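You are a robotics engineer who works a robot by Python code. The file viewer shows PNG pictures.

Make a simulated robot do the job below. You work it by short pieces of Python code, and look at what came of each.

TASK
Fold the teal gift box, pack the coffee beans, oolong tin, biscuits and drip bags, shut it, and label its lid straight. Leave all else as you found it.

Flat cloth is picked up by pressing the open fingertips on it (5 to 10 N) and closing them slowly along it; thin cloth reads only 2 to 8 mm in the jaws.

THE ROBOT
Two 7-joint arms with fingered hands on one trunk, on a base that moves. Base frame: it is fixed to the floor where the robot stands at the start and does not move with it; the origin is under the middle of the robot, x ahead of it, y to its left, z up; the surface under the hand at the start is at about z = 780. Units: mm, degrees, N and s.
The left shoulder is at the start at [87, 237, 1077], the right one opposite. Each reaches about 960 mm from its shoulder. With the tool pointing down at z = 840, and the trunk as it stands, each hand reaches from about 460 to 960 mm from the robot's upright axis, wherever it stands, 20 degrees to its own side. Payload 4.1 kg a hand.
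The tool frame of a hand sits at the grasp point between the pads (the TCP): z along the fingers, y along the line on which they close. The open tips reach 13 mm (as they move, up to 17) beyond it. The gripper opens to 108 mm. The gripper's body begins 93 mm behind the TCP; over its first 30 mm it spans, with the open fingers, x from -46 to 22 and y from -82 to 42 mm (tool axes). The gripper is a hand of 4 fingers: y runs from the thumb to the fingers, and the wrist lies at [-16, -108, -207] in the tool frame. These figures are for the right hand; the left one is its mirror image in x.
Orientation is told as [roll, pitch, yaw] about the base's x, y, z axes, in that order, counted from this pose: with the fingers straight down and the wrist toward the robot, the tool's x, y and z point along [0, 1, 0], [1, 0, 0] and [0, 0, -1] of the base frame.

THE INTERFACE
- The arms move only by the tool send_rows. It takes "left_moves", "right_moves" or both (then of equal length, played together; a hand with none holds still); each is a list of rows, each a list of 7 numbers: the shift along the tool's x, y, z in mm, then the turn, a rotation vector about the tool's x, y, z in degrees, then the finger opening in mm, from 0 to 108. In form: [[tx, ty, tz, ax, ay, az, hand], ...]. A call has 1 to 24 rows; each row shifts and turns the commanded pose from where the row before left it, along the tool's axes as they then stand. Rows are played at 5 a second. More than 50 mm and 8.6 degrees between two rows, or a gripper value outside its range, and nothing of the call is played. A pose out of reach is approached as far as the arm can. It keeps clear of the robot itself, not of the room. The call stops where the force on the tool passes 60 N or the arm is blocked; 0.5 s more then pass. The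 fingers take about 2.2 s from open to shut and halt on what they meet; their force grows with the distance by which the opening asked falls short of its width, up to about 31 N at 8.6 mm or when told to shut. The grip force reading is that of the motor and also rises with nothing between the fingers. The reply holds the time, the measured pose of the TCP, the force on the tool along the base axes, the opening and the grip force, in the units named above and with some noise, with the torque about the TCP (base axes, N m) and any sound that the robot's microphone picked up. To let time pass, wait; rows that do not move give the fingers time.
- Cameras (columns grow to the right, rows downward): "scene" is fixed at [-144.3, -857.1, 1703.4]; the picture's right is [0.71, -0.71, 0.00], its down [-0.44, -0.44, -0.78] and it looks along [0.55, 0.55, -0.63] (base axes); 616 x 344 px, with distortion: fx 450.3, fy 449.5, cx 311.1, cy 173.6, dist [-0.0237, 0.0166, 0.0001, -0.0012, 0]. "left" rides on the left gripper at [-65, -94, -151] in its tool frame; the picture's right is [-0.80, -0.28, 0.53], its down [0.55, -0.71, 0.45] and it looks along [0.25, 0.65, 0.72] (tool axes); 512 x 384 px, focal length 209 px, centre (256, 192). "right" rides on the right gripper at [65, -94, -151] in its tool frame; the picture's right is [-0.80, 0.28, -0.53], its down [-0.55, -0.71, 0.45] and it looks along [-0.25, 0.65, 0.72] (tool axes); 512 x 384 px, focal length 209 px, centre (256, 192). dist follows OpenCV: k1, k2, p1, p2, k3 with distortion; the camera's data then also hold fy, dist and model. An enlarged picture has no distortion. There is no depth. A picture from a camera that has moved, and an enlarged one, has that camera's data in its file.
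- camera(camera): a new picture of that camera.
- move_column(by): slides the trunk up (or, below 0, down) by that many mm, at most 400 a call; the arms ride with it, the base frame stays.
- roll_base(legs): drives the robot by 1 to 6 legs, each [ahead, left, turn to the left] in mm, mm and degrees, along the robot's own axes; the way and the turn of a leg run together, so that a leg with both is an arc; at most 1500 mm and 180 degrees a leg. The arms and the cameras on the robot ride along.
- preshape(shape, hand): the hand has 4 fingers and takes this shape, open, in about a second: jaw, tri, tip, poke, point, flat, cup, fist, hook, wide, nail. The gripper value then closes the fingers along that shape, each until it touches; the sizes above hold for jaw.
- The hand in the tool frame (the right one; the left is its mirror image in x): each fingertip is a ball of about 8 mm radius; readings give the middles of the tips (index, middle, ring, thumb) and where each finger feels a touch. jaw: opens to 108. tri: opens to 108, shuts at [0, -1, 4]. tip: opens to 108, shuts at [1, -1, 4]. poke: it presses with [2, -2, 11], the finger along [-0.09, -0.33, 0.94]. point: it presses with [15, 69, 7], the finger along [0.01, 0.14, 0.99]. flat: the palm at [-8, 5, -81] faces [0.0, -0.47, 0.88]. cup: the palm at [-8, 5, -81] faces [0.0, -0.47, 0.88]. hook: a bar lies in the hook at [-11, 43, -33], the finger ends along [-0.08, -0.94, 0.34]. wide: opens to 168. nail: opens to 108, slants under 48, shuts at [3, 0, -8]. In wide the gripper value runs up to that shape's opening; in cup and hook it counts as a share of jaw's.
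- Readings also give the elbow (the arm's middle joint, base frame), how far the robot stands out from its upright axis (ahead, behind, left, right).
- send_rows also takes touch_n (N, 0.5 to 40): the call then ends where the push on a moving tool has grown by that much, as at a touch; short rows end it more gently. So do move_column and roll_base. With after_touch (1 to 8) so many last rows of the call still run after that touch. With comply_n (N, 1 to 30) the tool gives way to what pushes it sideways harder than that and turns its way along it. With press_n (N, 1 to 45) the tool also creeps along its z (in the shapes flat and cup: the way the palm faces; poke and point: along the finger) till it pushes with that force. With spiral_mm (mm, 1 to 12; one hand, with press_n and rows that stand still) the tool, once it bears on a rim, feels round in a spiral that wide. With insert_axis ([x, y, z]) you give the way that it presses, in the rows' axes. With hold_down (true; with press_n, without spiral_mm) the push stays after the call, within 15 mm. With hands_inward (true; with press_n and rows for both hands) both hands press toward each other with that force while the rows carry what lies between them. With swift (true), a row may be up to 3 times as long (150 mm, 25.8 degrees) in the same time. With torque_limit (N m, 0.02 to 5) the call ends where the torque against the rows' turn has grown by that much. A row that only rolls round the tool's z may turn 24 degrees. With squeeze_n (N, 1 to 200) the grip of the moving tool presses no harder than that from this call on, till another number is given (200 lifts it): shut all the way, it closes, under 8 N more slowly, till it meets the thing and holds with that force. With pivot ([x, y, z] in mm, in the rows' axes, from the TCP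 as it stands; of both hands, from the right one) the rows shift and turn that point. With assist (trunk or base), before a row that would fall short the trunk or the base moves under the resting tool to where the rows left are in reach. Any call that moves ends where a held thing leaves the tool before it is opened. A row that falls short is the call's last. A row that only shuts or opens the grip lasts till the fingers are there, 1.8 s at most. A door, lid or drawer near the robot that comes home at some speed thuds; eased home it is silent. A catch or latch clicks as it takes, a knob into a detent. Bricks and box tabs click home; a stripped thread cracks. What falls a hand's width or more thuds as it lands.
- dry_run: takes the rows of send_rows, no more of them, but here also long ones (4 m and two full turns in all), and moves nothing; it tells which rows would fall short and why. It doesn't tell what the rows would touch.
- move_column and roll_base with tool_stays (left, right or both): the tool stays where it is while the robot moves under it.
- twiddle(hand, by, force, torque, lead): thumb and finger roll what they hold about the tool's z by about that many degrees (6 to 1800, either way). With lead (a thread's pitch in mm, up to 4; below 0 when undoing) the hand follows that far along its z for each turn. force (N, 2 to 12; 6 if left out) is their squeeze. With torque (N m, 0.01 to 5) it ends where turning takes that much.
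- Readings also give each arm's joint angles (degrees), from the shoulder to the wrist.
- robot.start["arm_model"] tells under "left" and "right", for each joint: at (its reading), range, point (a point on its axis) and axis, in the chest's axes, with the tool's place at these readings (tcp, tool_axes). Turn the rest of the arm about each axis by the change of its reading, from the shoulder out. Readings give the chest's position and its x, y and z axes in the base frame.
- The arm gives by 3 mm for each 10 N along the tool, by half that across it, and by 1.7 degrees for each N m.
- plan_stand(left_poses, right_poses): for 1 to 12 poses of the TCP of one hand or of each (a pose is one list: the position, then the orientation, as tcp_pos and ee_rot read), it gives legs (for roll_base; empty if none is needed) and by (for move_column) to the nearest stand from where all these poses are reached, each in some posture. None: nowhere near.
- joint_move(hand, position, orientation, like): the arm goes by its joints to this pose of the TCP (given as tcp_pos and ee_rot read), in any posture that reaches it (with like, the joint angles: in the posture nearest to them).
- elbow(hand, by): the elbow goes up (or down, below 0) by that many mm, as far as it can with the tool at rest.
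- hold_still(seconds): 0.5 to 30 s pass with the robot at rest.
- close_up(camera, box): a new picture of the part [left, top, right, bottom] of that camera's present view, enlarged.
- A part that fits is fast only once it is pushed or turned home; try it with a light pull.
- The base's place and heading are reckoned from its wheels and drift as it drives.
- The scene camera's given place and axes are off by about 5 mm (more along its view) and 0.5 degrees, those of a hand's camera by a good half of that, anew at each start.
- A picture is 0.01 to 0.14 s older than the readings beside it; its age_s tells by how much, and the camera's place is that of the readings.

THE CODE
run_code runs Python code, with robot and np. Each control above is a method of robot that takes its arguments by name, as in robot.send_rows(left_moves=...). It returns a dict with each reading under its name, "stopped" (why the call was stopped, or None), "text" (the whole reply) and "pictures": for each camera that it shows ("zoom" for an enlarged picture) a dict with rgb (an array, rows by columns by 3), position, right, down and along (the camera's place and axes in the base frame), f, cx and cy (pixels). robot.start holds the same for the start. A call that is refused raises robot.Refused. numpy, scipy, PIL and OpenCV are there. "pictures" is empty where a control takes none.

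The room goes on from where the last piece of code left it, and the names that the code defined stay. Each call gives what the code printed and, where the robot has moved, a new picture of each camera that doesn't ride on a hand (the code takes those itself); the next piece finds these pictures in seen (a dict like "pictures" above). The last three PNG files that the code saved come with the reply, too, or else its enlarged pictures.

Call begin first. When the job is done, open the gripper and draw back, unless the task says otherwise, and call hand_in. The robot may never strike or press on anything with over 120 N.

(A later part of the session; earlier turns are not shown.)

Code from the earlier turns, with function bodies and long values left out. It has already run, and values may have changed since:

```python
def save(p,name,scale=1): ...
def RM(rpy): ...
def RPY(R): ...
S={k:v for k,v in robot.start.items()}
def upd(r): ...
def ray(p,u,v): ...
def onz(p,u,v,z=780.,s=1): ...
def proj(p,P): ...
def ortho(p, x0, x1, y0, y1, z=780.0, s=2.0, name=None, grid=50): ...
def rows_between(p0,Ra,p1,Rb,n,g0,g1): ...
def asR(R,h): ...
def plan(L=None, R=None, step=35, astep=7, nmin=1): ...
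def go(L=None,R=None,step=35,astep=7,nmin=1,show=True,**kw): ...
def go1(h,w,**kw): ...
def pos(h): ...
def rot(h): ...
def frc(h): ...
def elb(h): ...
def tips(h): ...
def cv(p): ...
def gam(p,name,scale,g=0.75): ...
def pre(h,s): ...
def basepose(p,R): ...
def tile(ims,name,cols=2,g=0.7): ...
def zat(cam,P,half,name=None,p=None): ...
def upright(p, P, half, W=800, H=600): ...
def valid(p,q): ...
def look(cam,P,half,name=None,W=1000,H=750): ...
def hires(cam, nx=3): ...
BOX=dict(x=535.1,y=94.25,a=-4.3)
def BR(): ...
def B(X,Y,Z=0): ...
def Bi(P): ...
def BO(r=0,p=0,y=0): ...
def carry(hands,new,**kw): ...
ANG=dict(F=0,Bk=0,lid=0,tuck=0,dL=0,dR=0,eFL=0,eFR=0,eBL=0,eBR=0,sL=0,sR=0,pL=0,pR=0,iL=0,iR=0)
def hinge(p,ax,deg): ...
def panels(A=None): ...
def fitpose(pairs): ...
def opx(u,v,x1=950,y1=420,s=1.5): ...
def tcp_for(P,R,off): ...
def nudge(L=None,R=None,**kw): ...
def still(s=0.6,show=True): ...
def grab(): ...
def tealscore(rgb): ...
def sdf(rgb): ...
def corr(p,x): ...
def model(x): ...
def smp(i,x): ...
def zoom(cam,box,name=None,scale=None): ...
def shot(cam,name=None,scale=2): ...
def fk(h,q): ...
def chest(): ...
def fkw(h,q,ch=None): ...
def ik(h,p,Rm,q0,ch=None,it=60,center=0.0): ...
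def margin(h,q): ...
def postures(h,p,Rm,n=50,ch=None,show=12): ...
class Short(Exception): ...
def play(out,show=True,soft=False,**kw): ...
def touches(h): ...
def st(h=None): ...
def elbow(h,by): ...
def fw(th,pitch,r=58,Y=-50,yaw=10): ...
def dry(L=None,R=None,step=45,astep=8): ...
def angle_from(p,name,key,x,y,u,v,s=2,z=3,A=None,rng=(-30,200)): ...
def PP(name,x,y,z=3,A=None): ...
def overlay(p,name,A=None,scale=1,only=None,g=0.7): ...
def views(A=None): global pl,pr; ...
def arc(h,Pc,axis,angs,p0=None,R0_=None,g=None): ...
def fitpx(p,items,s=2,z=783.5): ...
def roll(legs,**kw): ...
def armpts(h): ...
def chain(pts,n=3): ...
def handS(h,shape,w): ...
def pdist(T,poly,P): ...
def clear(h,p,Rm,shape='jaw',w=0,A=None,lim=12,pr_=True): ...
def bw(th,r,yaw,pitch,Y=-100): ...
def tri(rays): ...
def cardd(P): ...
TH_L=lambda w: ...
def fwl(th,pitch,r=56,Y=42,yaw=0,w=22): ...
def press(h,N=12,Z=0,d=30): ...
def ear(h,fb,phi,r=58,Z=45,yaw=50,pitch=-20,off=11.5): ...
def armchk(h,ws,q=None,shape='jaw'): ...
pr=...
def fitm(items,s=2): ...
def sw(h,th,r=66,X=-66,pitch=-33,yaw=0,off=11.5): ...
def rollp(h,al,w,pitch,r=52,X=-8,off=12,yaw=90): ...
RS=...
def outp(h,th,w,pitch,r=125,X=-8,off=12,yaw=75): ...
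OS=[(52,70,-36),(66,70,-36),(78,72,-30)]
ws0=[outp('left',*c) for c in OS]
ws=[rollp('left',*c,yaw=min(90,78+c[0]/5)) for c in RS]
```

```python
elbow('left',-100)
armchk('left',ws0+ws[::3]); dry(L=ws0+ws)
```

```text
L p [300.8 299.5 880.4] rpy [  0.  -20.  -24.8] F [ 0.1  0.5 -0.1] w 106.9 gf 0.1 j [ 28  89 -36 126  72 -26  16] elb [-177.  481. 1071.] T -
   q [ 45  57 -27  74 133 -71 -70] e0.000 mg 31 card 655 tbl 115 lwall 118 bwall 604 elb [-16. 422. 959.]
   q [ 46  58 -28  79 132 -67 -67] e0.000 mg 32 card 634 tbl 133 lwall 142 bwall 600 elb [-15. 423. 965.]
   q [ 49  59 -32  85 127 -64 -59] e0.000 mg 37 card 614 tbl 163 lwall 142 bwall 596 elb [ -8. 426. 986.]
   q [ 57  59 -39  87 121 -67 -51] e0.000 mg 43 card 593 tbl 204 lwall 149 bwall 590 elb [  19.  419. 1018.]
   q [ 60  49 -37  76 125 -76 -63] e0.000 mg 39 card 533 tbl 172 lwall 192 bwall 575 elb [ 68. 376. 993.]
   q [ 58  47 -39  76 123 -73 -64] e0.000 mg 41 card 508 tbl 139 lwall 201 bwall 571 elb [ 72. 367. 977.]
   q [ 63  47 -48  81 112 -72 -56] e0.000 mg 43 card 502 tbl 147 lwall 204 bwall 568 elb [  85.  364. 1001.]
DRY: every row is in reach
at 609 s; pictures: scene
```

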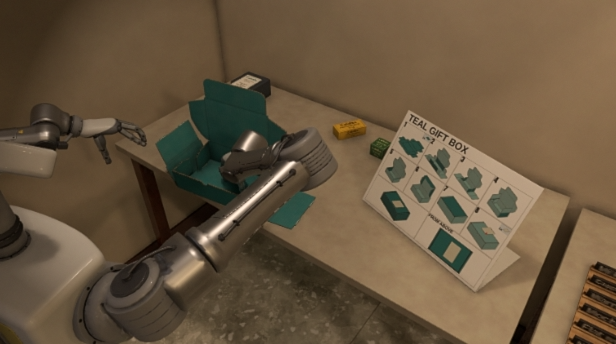

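```python
go(L=ws0[0],step=20)
for c,w in list(zip(OS,ws0))[1:]+list(zip(RS,ws))[:5]:
    go(L=w,step=6,show=False); print(c,frc('left').round(1),touches('left'),frc('right').round(1))
    if np.linalg.norm(frc('left'))>9: break
st()
views(dict(sL=90,pL=37,iL=38))
```

```text
L p [392.1 274.8 852.4] rpy [  0.1 -36.5 -66.5] F [-0.2  0.9 -0.5] w 70.3 gf 0.1 j [ 43  56 -23  76 131 -72 -69] elb [-17. 421. 950.] T -
(66, 70, -36) [-0.8 -0.9 -0.2] - [ 2.   1.4 16.9]
(78, 72, -30) [ 0.2 -0.1 -0.5] - [ 2.6  3.6 14.8]
(0, 80, -20) [-0.  -0.3  0.5]  [-, [7.2, 67.6, -7.4], -, -] [ 3.7  3.8 15.2]
(20, 80, -22) [-0.3  2.9  0.3]  [[-13.3, 49.1, 12.1], -, -, -] [ 1.6  3.6 16.4]
(40, 75, -24) [-0.5  3.2  0.9]  [[-13.6, 45.2, 13.4], -, -, -] [ 1.1 -0.3 16.7]
(60, 70, -26) [ 0.3  1.3 -0.1]  [[-13.0, 45.9, 13.6], -, -, -] [-0.4 -0.9 16.4]
(75, 64, -30) [-0.4  1.   1.8]  [-, [9.5, 37.8, 12.4], -, -] [-1.1 -0.2 16.2]
L p [423.6 142.  871.4] rpy [  0.2 -29.9 -80.9] F [-0.4  1.   1.8] w 64.3 gf 0.1 j [ 55  46 -32  78 124 -75 -64] elb [ 63. 371. 964.] T  [-, [9.5, 37.8, 12.4], -, -]
R p [451.2  -3.1 797.1] rpy [-0.6 -0.7 71.3] F [-1.1 -0.2 16.2] w 79.6 gf 0.0 j [  96   41 -110  100   74  -20   33] elb [ 310. -392. 1160.] T  [-, [-8.5, 47.3, 13.2], -, [-1.7, -53.8, 12.1]]
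at 620 s; pictures: scene, a.png, b.png
```

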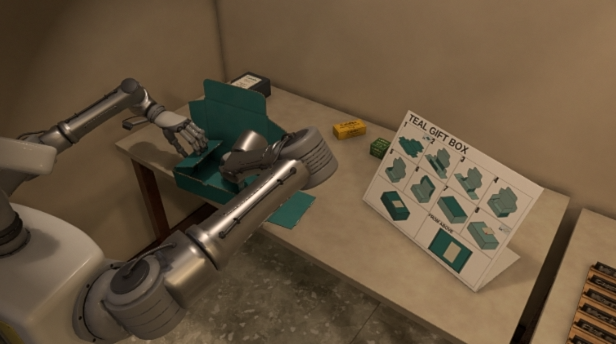

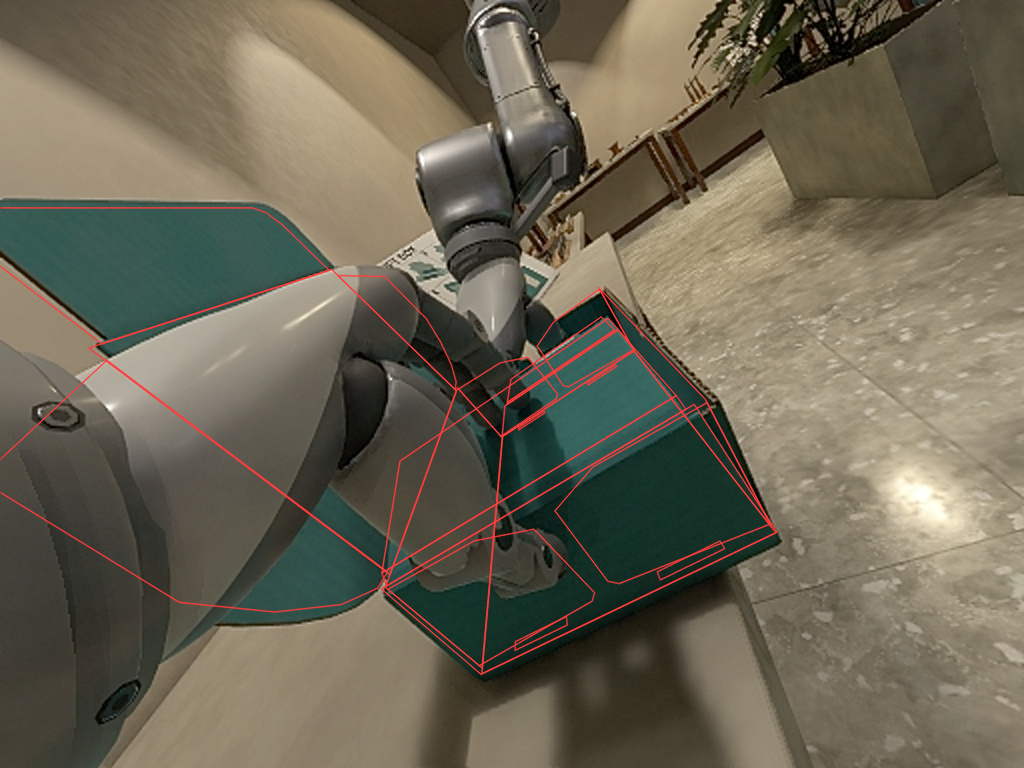

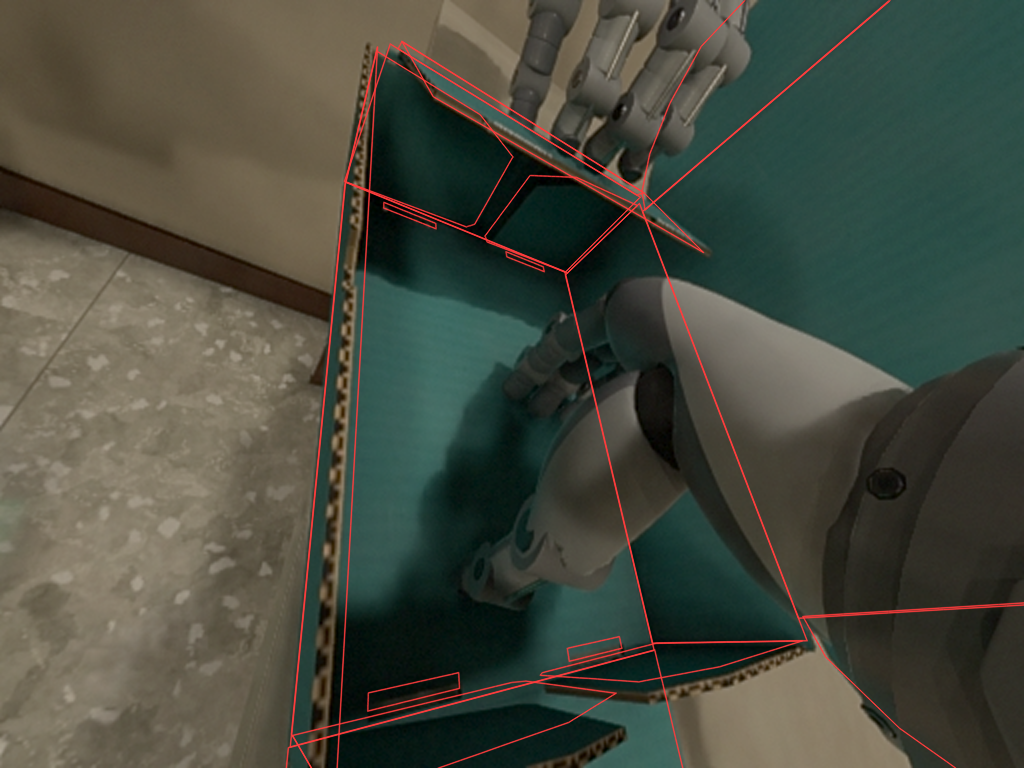

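```python
for c,w in list(zip(RS,ws))[5:10]:
    go(L=w,step=5,show=False); still(0.5,False); print(c,frc('left').round(1),S['left_gripper_width'],S['left_grip_force'],touches('left'),frc('right').round(1))
    if np.linalg.norm(frc('left'))>9: break
st()
views(dict(sL=90,pL=75,iL=75))
```

```text
(90, 61, -30) [-0.3  0.7  2.5] 61.0 0.0  [-, [11.0, 36.8, 13.8], -, -] [-0.2 -0.7 16.3]
(105, 58, -25) [ 0.1 -0.2  2.8] 58.4 0.1  [-, [9.1, 37.0, 13.0], -, -] [-1.1 -1.2 17.2]
(120, 52, -18) [0.5 0.7 2.8] 48.1 1.3  [[-7.9, 26.9, 9.4], [7.0, 31.6, 13.5], -, [3.0, -25.8, 4.9]] [-2.2 -2.1 16.2]
(135, 44, -13) [-0.3  0.9  2.6] 43.0 0.8  [[-9.1, 25.2, 9.0], -, [27.6, 20.2, 3.8], [2.1, -22.2, 4.7]] [-0.7 -0.7 15.8]
(150, 34, -9) [0.5 0.6 3.8] 32.4 2.3  [[-8.6, 18.3, 7.5], -, [26.5, 15.3, 2.6], [0.2, -16.9, 4.4]] [-0.5 -2.8 17. ]
L p [424.1 141.3 821.8] rpy [  0.1  -9.  -80.5] F [0.5 0.6 3.8] w 32.4 gf 2.3 j [ 60  47 -45  83 109 -73 -54] elb [ 84. 366. 989.] T  [[-8.6, 18.3, 7.5], -, [26.5, 15.3, 2.6], [0.2, -16.9, 4.4]]
R p [450.4  -4.  794.8] rpy [-0.7 -0.6 71.5] F [-0.5 -2.8 17. ] w 81.2 gf 0.2 j [  96   42 -110  100   74  -20   33] elb [ 309. -393. 1160.] T  [-, [-9.1, 48.0, 12.7], -, [-2.4, -53.6, 11.8]]
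at 628 s; pictures: scene, a.png, b.png
```

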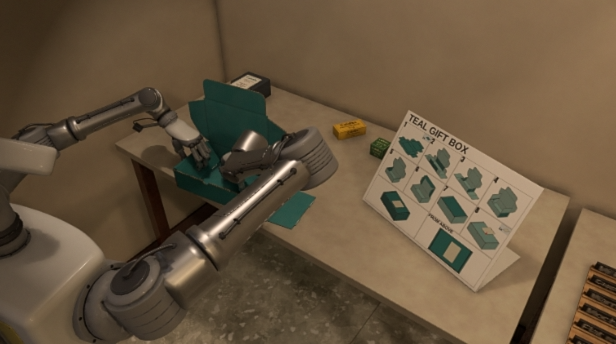

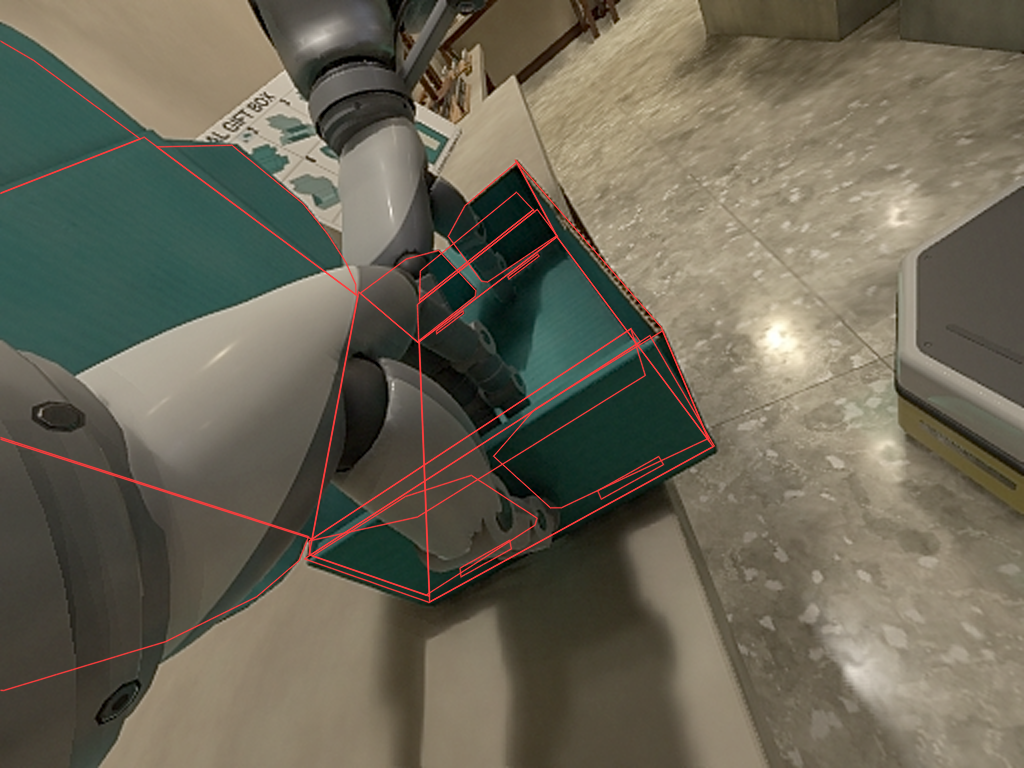

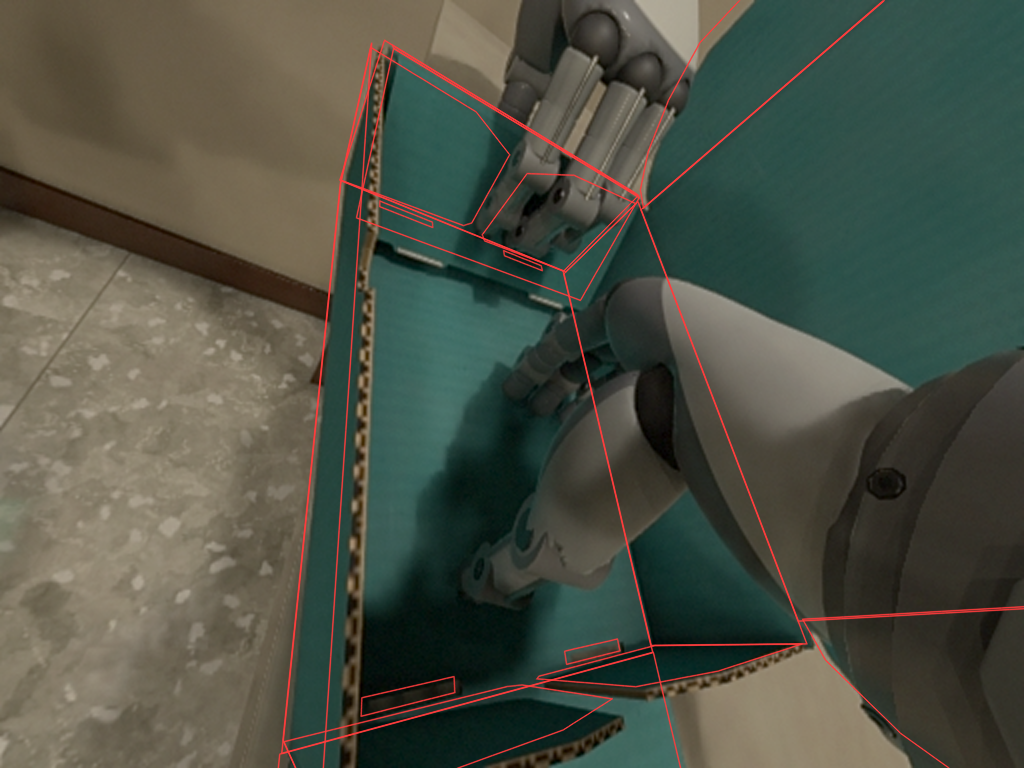

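```python
for c in ((158,28,-6),(166,22,-4),(173,16,-2),(180,10,0)):
    go(L=rollp('left',*c),step=4,show=False); still(0.5,False); print(c,frc('left').round(1),S['left_gripper_width'],S['left_grip_force'],touches('left'),frc('right').round(1))
    if np.linalg.norm(frc('left'))>12: break
st()
pl=shot('left','a.png'); look('right',B(0,118,20),100,'b.png')
```

```text
(158, 28, -6) [1.8 0.8 2.3] 27.9 2.1  [[-9.3, 15.0, 6.0], [9.9, 15.1, 6.0], [27.5, 13.8, 2.1], [1.9, -13.1, 4.0]] [-0.8 -1.8 17.7]
(166, 22, -4) [1.1 3.7 3.8] 23.9 8.9  [[-8.5, 11.9, 5.2], [9.9, 12.5, 4.3], [27.0, 10.4, 1.5], [0.6, -12.2, 3.3]] [-0.6 -1.8 17.7]
(173, 16, -2) [ 1.4 -3.4  6.5] 24.4 11.8  [[-8.2, 13.0, 4.8], [10.0, 13.4, 4.3], [27.4, 11.2, 0.5], [-0.1, -10.0, 1.8]] [-1.7 -1.5 16.9]
(180, 10, 0) [  1.5 -10.7  14.4] 23.7 12.0  [[-9.2, 15.0, 5.2], [9.1, 14.3, 4.9], [27.1, 14.7, 1.5], [0.6, -7.5, 2.3]] [-0.7  0.7 15.7]
L p [422.7 151.2 817.8] rpy [  0.1  -0.8 -80.9] F [  1.5 -10.7  14.4] w 23.7 gf 12.0 j [ 63  47 -49  84 104 -76 -51] elb [  92.  362. 1003.] T  [[-9.2, 15.0, 5.2], [9.1, 14.3, 4.9], [27.1, 14.7, 1.5], [0.6, -7.5, 2.3]]
R p [451.6  -6.1 795.2] rpy [-0.6 -0.7 71.4] F [-0.7  0.7 15.7] w 78.8 gf 0.0 j [  96   41 -110  100   74  -20   33] elb [ 307. -392. 1167.] T  [-, [-9.0, 49.2, 12.6], -, [-2.0, -54.3, 10.7]]
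at 634 s; pictures: scene, a.png, b.png
```

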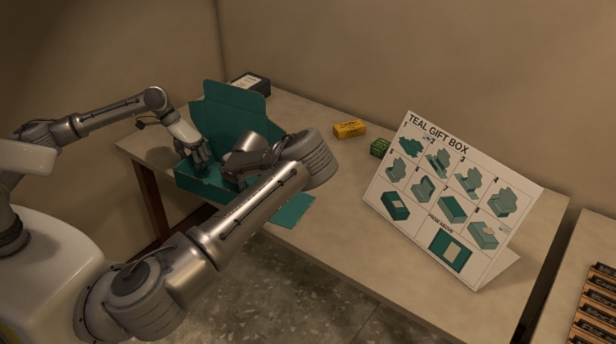

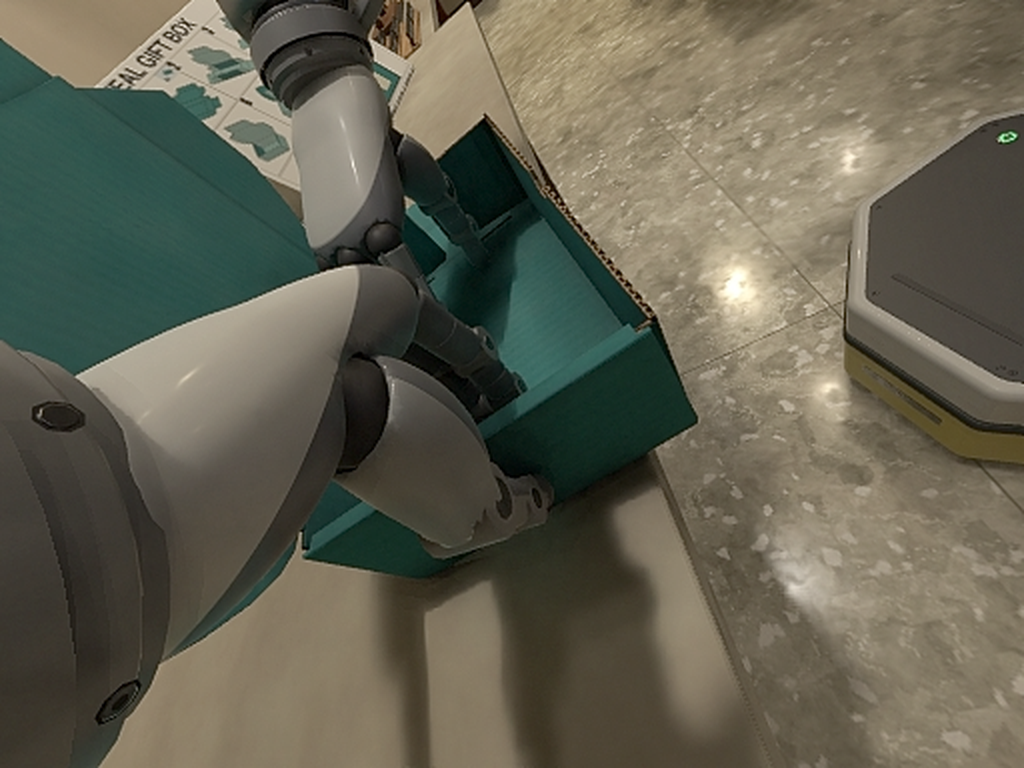

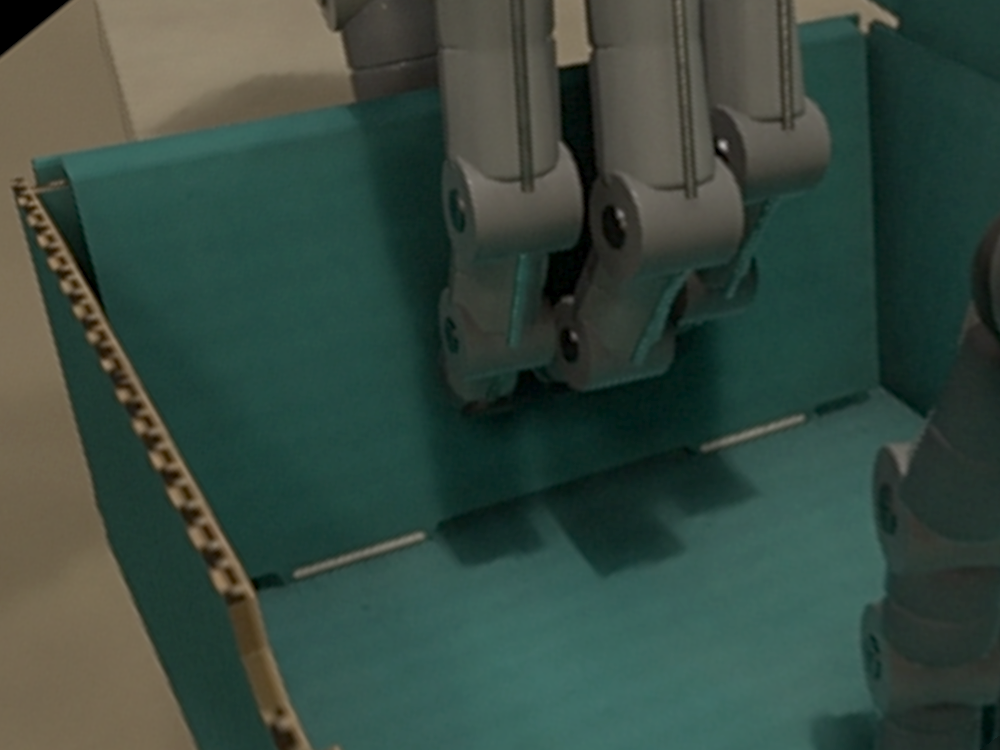

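```python
R90=BO(0,0,-90)
go(L=(B(-8,117,40),R90,28),step=3)
nudge(R=[0,0,14])
go(L=(B(-8,115,24),R90,31),step=4)
go(L=(None,None,22),squeeze_n=12); 
go(L=(B(-8,120,26),R90,4),squeeze_n=26,nmin=5); still(1)
pl=shot('left','a.png'); look('right',B(0,118,20),100,'b.png')
```

```text
L p [421.9 150.5 814.3] rpy [ -0.4   0.6 -80.9] F [ 1.  -2.4  3.9] w 28.7 gf 0.0 j [ 64  46 -50  84 103 -76 -50] elb [  95.  362. 1008.] T  [[-9.5, 15.9, 5.7], [9.4, 16.4, 6.1], [27.2, 14.7, 2.2], [0.2, -8.0, 0.8]]
R p [449.7  -3.9 799.7] rpy [-0.3  0.8 71.2] F [-0.1  0.2  0.2] w 79.9 gf 0.1 j [  98   41 -110  100   78  -22   31] elb [ 305. -388. 1174.] T -
L p [424.9 144.7 803.3] rpy [ -0.3   0.3 -80.8] F [-0.6  1.4  2.2] w 32.4 gf 0.0 j [ 64  47 -52  85 104 -74 -49] elb [  92.  359. 1004.] T  [[-7.7, 16.3, 6.6], -, -, [1.1, -13.4, 2.1]]
L p [423.5 144.2 802.7] rpy [ -0.3   0.4 -81. ] F [-0.5 -0.4  0.3] w 25.3 gf 12.2 j [ 64  47 -52  85 104 -74 -49] elb [  92.  357. 1003.] T  [[-7.8, 14.6, 6.5], [10.1, 14.9, 4.0], [27.0, 13.4, 1.7], [0.7, -12.1, 3.3]]
L p [421.9 148.5 807.4] rpy [ -0.    0.1 -81. ] F [ 0.1 -0.3 -0.5] w 13.2 gf 25.5 j [ 64  47 -51  85 104 -74 -50] elb [  92.  363. 1006.] T  [[-8.5, 7.8, 3.2], [9.8, 7.2, 3.4], [27.1, 6.7, -0.4], [-1.0, -2.3, 0.9]]
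L p [421.8 148.7 807.3] rpy [ -0.1   0.1 -80.9] F [-0.1  0.3 -0.8] w 10.9 gf 24.6 j [ 64  47 -51  85 104 -74 -50] elb [  92.  363. 1006.] T  [[-8.9, 6.9, 3.9], [8.6, 5.6, 2.8], [27.0, 6.2, 0.1], [-1.7, -3.4, 0.6]]
R p [449.7  -3.9 799.2] rpy [-0.2  0.9 71.3] F [ 0.  -0.5  0.2] w 80.0 gf 0.1 j [  98   41 -110  100   78  -22   31] elb [ 305. -390. 1172.] T -
at 642 s; pictures: scene, a.png, b.png
```

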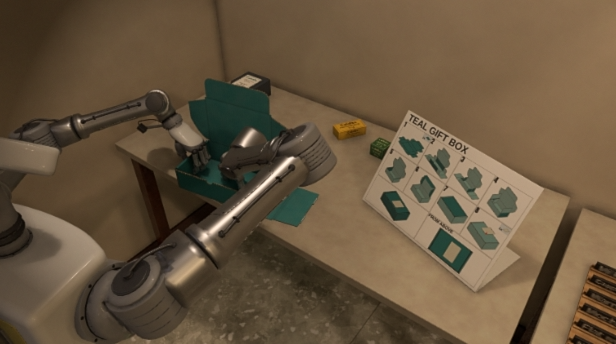

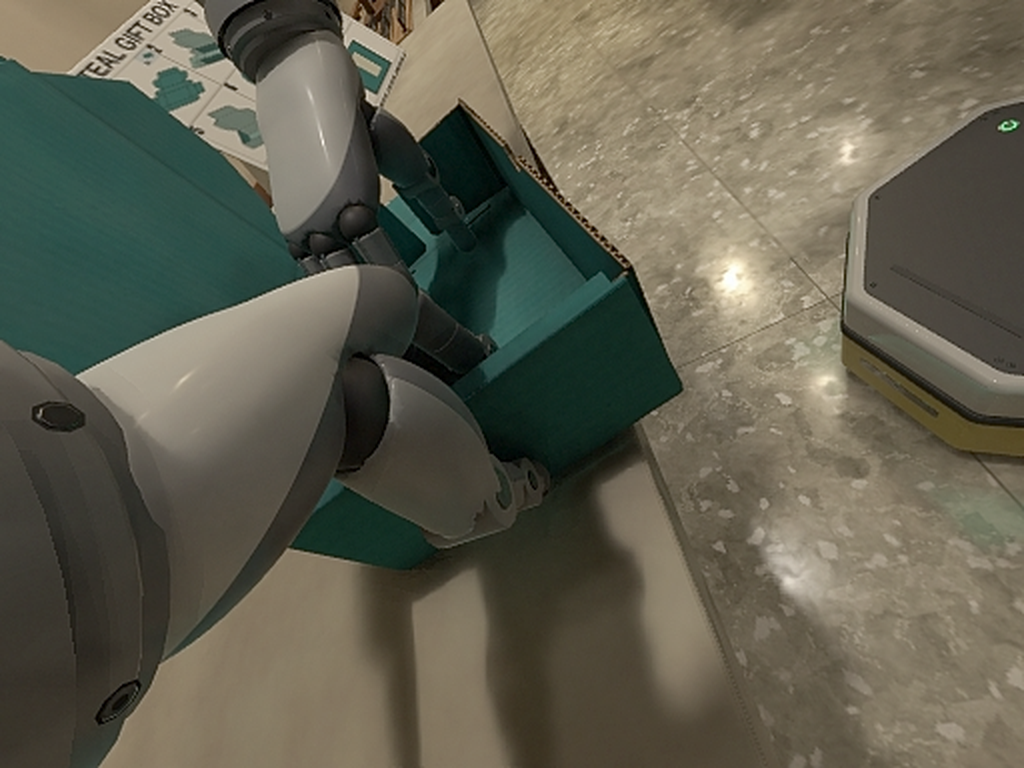

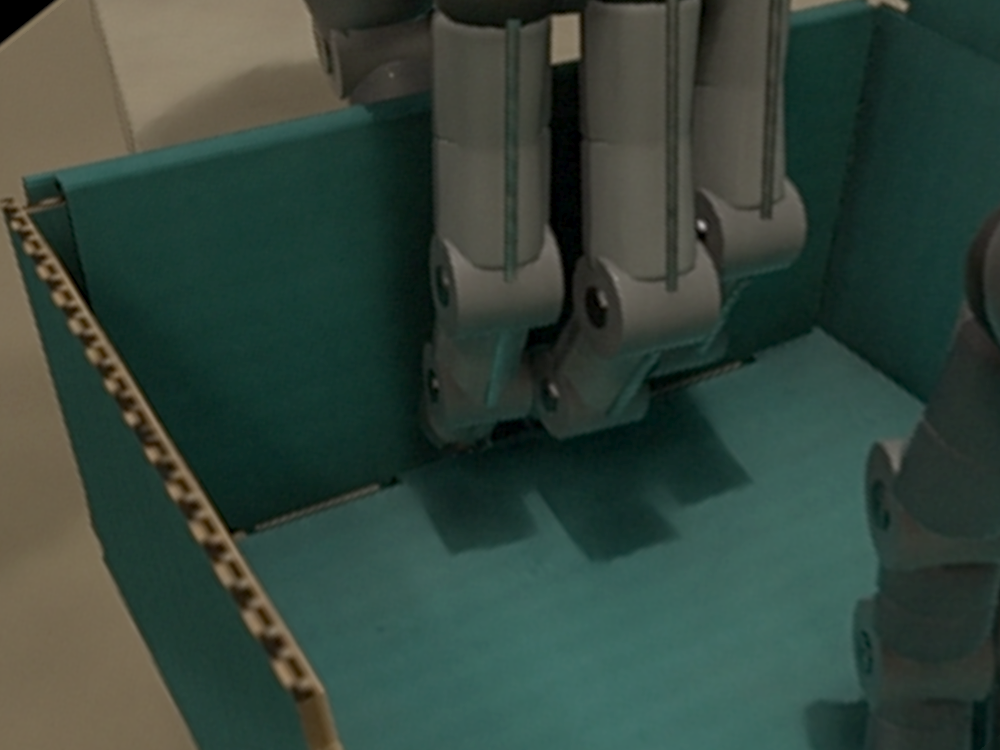

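```python
print([l for l in S['text'].split('\n') if not l.startswith(('left_','right_'))])
KN=('time','left_','right_','trunk travel','robot x','stands out','chest ','at ','left joints','right joints','stopped in')
def upd(r):
    for k,v in r.items():
        if k not in('pictures',): S[k]=v
    for l in r['text'].split('\n'):
        if any(k in l.lower() for k in ('sound','click','thud','heard','crack','microphone')): print('  ♪',l)
    return r
still(5,False)
go(L=(None,None,40),nmin=3); still(1.5,False)
nudge(L=[0,0,75],step=15)
look('right',B(0,118,20),100,'b.png'); pl=shot('left','a.png')
```

```text
['time: 641.7', 'trunk travel left (down, up): [-578.0, 362.0]', 'robot x, y, heading: [-186.6, -183.6, 20.8]', 'stands out: [758.0, 289.0, 521.0, 421.0]', 'chest position: [-180.6, -179.2, 1070.6]', 'chest axes: [[0.9351, 0.3544, -0.0052], [-0.3544, 0.9351, -0.0006], [0.0046, 0.0024, 1.0]]']
  ♪ heard: click, click
  >> heard: click, click
L p [421.8 148.7 807.5] rpy [ -0.1  -0.  -80.9] F [0.7 0.3 0.4] w 40.6 gf 0.0 j [ 64  47 -51  85 104 -74 -50] elb [  92.  363. 1006.] T -
L p [423.1 148.7 880.9] rpy [ -0.    0.1 -80.9] F [ 0.7 -0.4  0. ] w 40.7 gf 0.0 j [ 68  49 -48  87 107 -79 -46] elb [  98.  367. 1040.] T -
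at 652 s; pictures: scene, b.png, a.png
```

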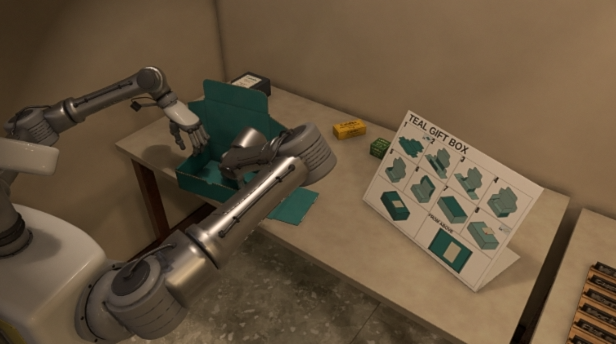

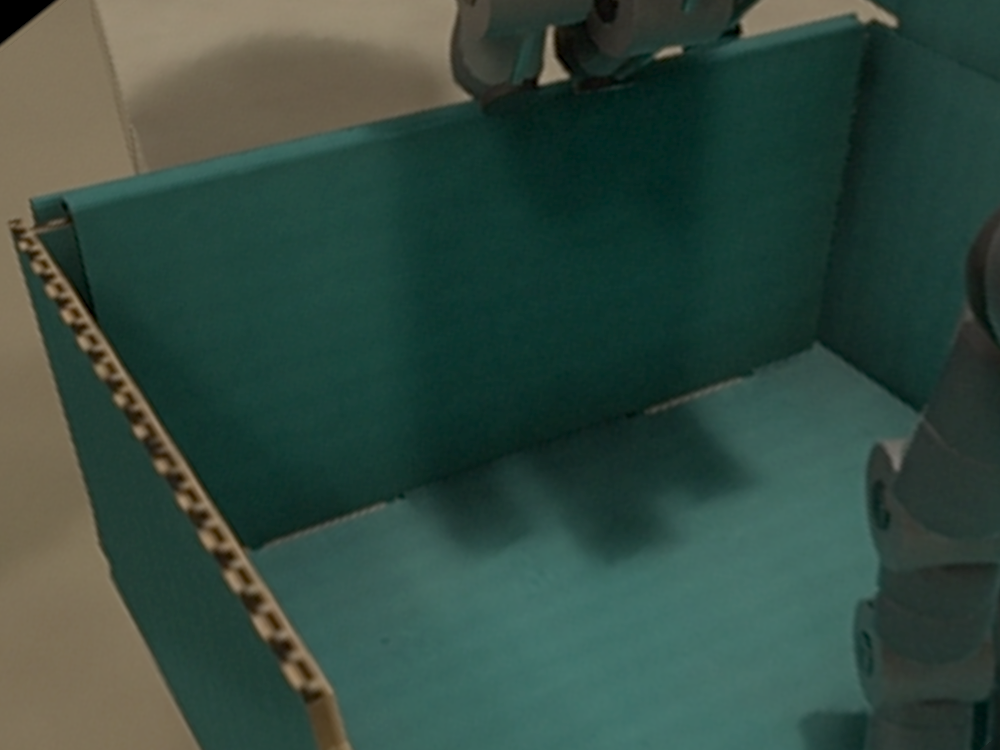

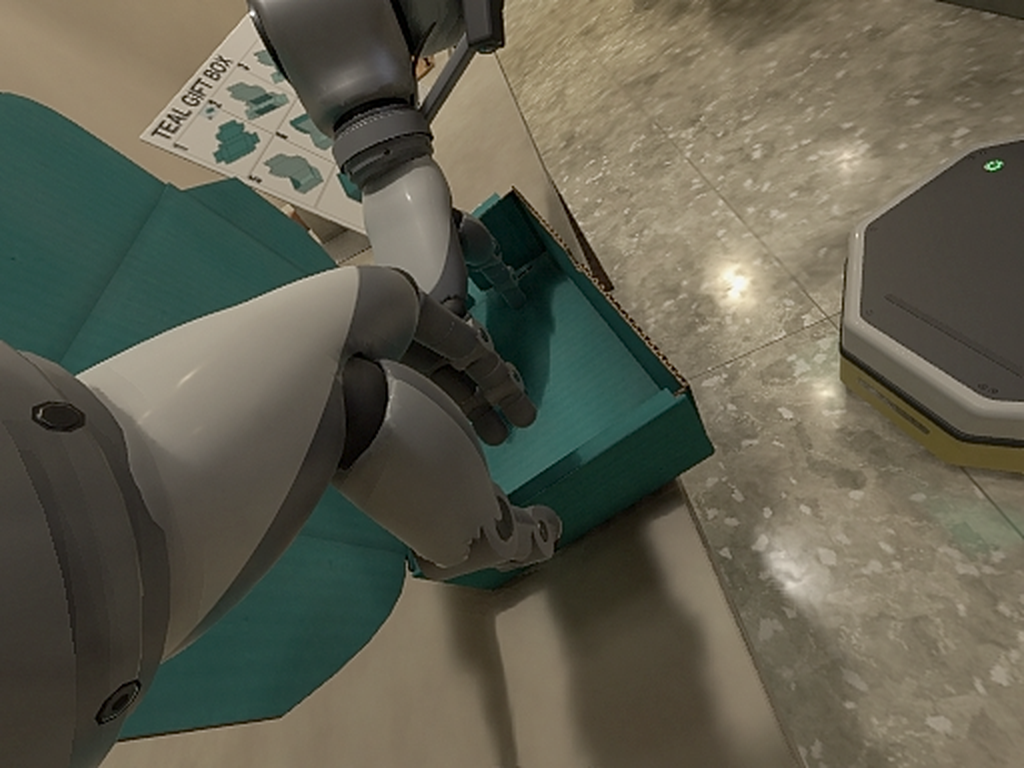

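```python
ANG.update(sL=90,pL=90,iL=90,F=90,Bk=89,eFL=90,eBL=90,eFR=85)
nudge(R=[0,0,115],step=20); go(R=([380,-300,960],[0,-5,40],80))
views()
```

```text
R p [449.6  -5.6 913.6] rpy [-0.2  0.8 71.1] F [0.3 0.5 0.1] w 80.0 gf 0.0 j [ 107   46 -104  102   98  -30   18] elb [ 285. -406. 1236.] T -
R p [ 381.1 -299.1  961.9] rpy [ 0.1 -4.8 40.4] F [ 0.2 -0.4 -0.6] w 80.0 gf 0.0 j [ 110   96 -113  140   65  -38   52] elb [ 106. -678. 1233.] T -
at 656 s; pictures: scene, a.png, b.png
```

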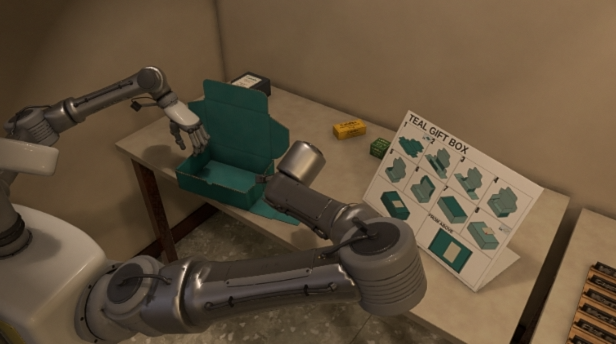

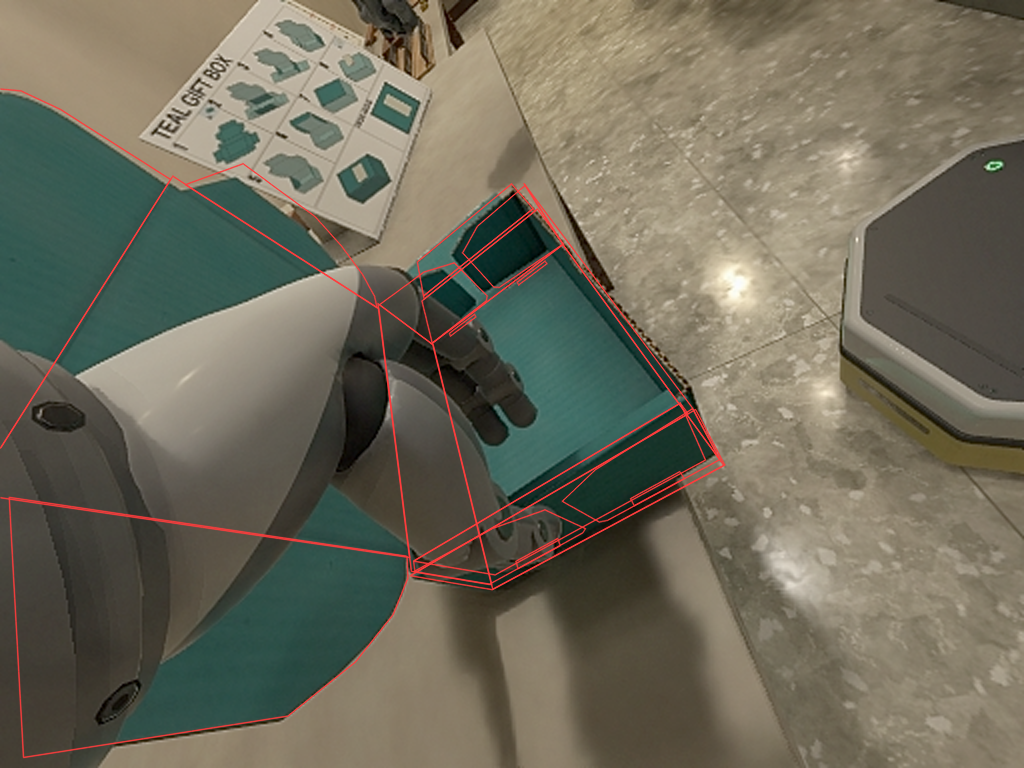

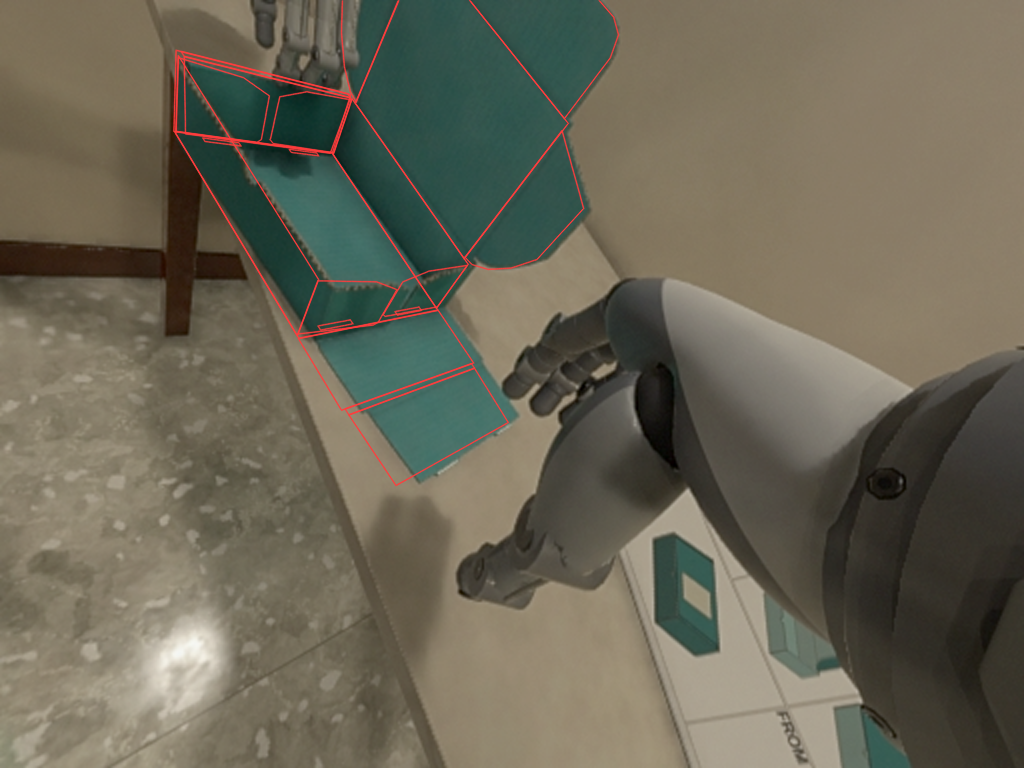

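```python
fitm([(pr,(-75,-279.6),418,481),(pr,(75,-279.6),518,414),(pl,(-84,127),714,452)])
go(L=(B(-8,123,50),BO(0,0,-90),36),step=12,touch_n=4)
go(L=(None,None,0),squeeze_n=16); still(0.6)
carry(['left'],dict(x=462,y=-15,a=0),step=8,astep=2)
carry(['left'],dict(x=452,y=-60,a=-9),step=8,astep=2)
go(L=(None,None,36),nmin=3); still(0.5,False)
nudge(L=[0,0,80],step=15); go(L=([400,150,960],[0,0,-45],80))
roll([[-40,70,-15]])
go(L=([400,120,960],[0,0,-45],80),R=([400,-330,940],[0,-10,35],80))
views()
```

```text
{'x': np.float64(457.84875975069366), 'y': np.float64(29.381595826912687), 'a': np.float64(11.779429155038276)} res [[1.1, -0.3], [0.4, -2.3], [-1.5, 2.6]]
L p [424.5 147.7 830.1] rpy [  0.3  -0.1 -78.3] F [-0.1 -0.4 -1. ] w 36.2 gf 0.0 j [ 64  48 -49  87 103 -74 -46] elb [  89.  367. 1012.] T -
L p [424.7 147.2 830.5] rpy [  0.3  -0.1 -78.4] F [-0.  -1.   1.3] w 6.9 gf 14.1 j [ 64  48 -49  87 103 -74 -46] elb [  89.  367. 1012.] T  [[-9.8, 2.4, 5.1], -, -, [0.4, -6.9, 3.3]]
L p [424.5 147.6 829.9] rpy [  0.3  -0.1 -78.4] F [ 0.5  0.4 -0.2] w 5.8 gf 15.6 j [ 64  48 -49  87 103 -74 -46] elb [  89.  367. 1012.] T  [[-9.0, 2.9, 4.1], [10.0, 4.3, 3.2], [27.2, 3.2, -0.4], [0.2, -5.1, 3.3]]
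R p [ 381.  -299.   961.8] rpy [ 0.1 -4.8 40.4] F [-0.7 -0.3 -0.3] w 80.0 gf 0.1 j [ 110   96 -113  140   65  -38   52] elb [ 106. -678. 1233.] T -
L p [455.3 108.6 831.1] rpy [ -0.   -0.2 -89.9] F [ 0.4  0.4 -0.2] w 4.9 gf 16.2 j [ 70  39 -51  73 106 -81 -59] elb [ 136.  313. 1018.] T  [[-9.1, 4.6, 4.3], [9.4, 4.1, 2.5], [27.1, 1.3, -0.6], [0.2, -4.6, 2.9]]
L p [463.4  62.2 830.2] rpy [  0.1  -0.2 -98.9] F [ 0.8 -0.4  0.8] w 4.4 gf 15.8 j [ 73  32 -51  67 106 -86 -66] elb [ 160.  270. 1024.] T  [[-9.6, 4.7, 4.3], [9.4, 4.2, 4.4], [27.4, 1.6, 0.1], [0.1, -4.8, 3.1]]
L p [463.3  62.3 830.1] rpy [  0.1  -0.2 -98.9] F [0.7 0.5 0.1] w 34.4 gf 0.2 j [ 73  32 -51  67 106 -86 -66] elb [ 160.  270. 1024.] T -
L p [461.8  62.3 910.9] rpy [  0.1  -0.2 -98.9] F [-0.3  0.2  0.2] w 34.4 gf 0.1 j [ 79  34 -49  68 110 -90 -61] elb [ 169.  272. 1064.] T -
L p [399.9 151.8 959.6] rpy [  0.1   0.  -45.3] F [ 0.4 -0.6  0. ] w 77.9 gf 0.0 j [ 72  62 -51 107  92 -67   3] elb [  45.  408. 1090.] T -
robot [-257.  -90.] -2.4 [735.0, 289.0, 571.0, 657.0] None
L p [399.7 119.7 960.1] rpy [  0.2  -0.2 -45.2] F [-0.2  0.   0.3] w 81.4 gf 0.1 j [ 67  72 -49 115  86 -64  16] elb [  87.  442. 1095.] T -
R p [ 399.6 -329.1  940.3] rpy [ -0.1 -10.   34.8] F [ 0.  -0.4  0. ] w 80.0 gf 0.0 j [ 106   77 -114  120   67  -22   46] elb [  24. -622. 1234.] T -
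at 675 s; pictures: scene, a.png, b.png
```

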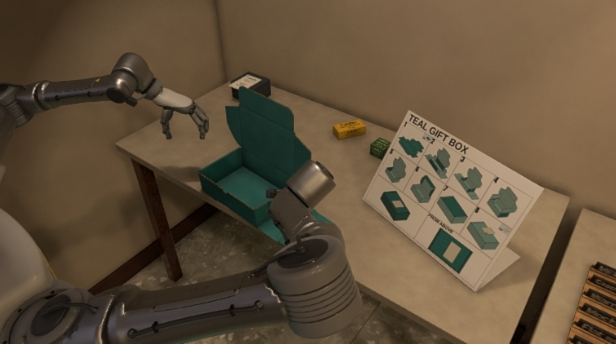

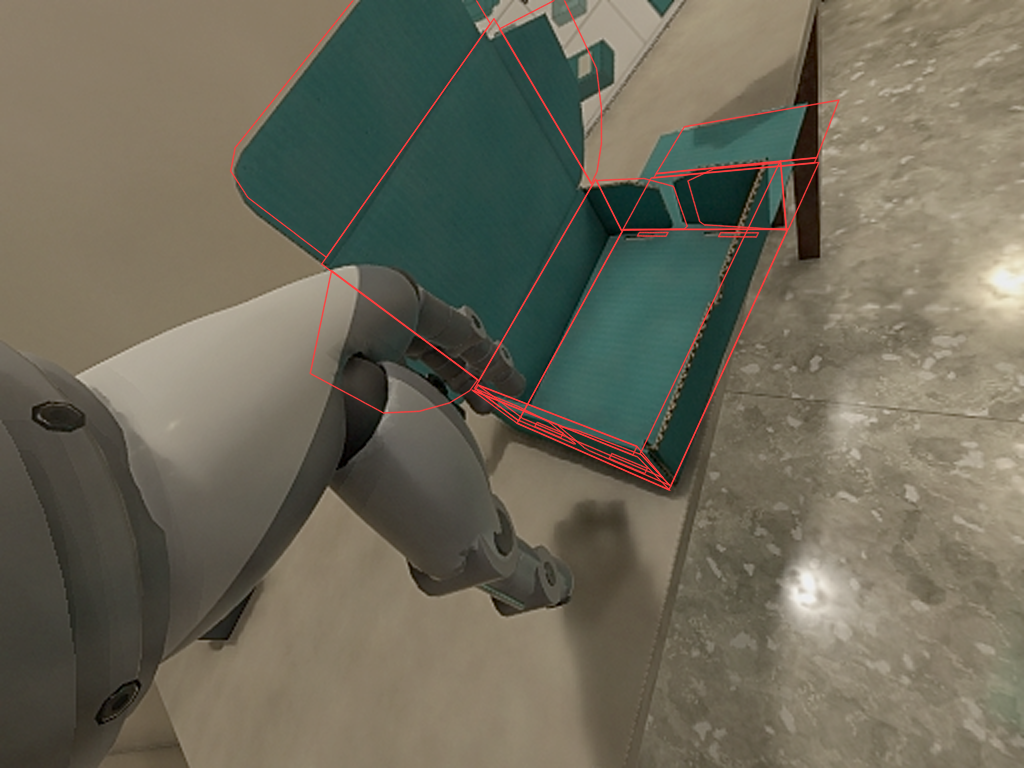

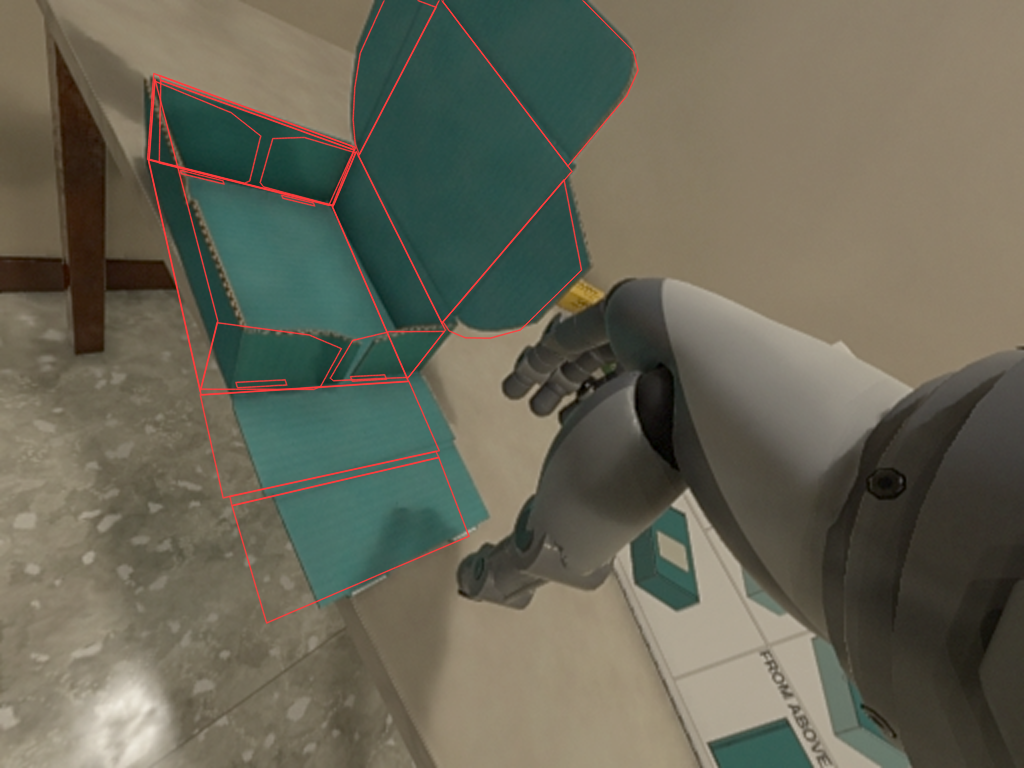

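```python
fitm([(pr,(-75,-279.6),319,605),(pr,(75,-279.6),489,517),(pl,(-84,127),668,489),(pl,(-75,-279.6),806,104)])
go(L=(B(-8,123,110),BO(0,0,-90),36))
go(L=(B(-8,123,50),BO(0,0,-90),36),step=12,touch_n=4)
go(L=(None,None,0),squeeze_n=16); still(0.6,False)
carry(['left'],dict(x=BOX['x']-16,a=BOX['a']-3),step=5,astep=1)
go(L=(None,None,36),nmin=3); still(0.5,False)
nudge(L=[0,0,80],step=15); go(L=(B(-10,80,130),BO(0,0,-62),80))
views()
```

```text
{'x': np.float64(462.73455161522395), 'y': np.float64(-59.1628079283669), 'a': np.float64(-5.513599716700276)} res [[-0.5, 1.4], [-0.3, 0.0], [-0.1, -0.9], [0.9, -0.5]]
L p [466.8  63.4 889.4] rpy [ -0.1   0.  -95.5] F [-0.8 -0.3  0.6] w 38.2 gf 0.1 j [ 72  48 -50  76 110 -82 -52] elb [ 181.  321. 1053.] T -
L p [467.1  62.6 829.8] rpy [ -0.1   0.  -95.4] F [-0.5  0.4 -0.4] w 36.5 gf 0.1 j [ 68  46 -50  76 107 -78 -55] elb [ 180.  323. 1021.] T -
L p [466.7  62.5 830.1] rpy [  0.    0.  -95.5] F [-0.5  0.3  0.7] w 5.0 gf 15.9 j [ 68  46 -50  76 107 -78 -55] elb [ 180.  319. 1021.] T  [[-7.8, 1.7, 3.9], [10.0, 0.5, 3.4], [28.5, 0.4, 0.8], [-0.1, -7.7, 2.9]]
L p [455.9  64.3 830.2] rpy [ -0.3  -0.1 -98.3] F [ 0.7 -0.6  2.2] w 4.5 gf 15.6 j [ 67  47 -50  77 108 -80 -57] elb [ 179.  324. 1019.] T  [[-9.5, 3.3, 4.1], [9.1, 1.4, 3.3], [27.1, -1.5, 1.1], [-0.3, -8.6, 3.2]]
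L p [456.2  64.7 829.8] rpy [ -0.3   0.  -98.4] F [ 1.  -0.2 -0.6] w 32.7 gf 0.0 j [ 67  47 -50  77 108 -80 -57] elb [ 179.  324. 1019.] T -
L p [456.1  64.9 909.3] rpy [ -0.2  -0.1 -98.4] F [-0.3  1.3  0.1] w 32.7 gf 0.1 j [ 72  49 -47  78 110 -85 -53] elb [ 186.  324. 1058.] T -
L p [447.9  20.7 911.7] rpy [  0.   -0.4 -70.6] F [ 0.3  0.1 -0.7] w 64.2 gf 0.1 j [ 72  54 -53  96  96 -66 -14] elb [ 168.  355. 1058.] T -
at 690 s; pictures: scene, a.png, b.png
```

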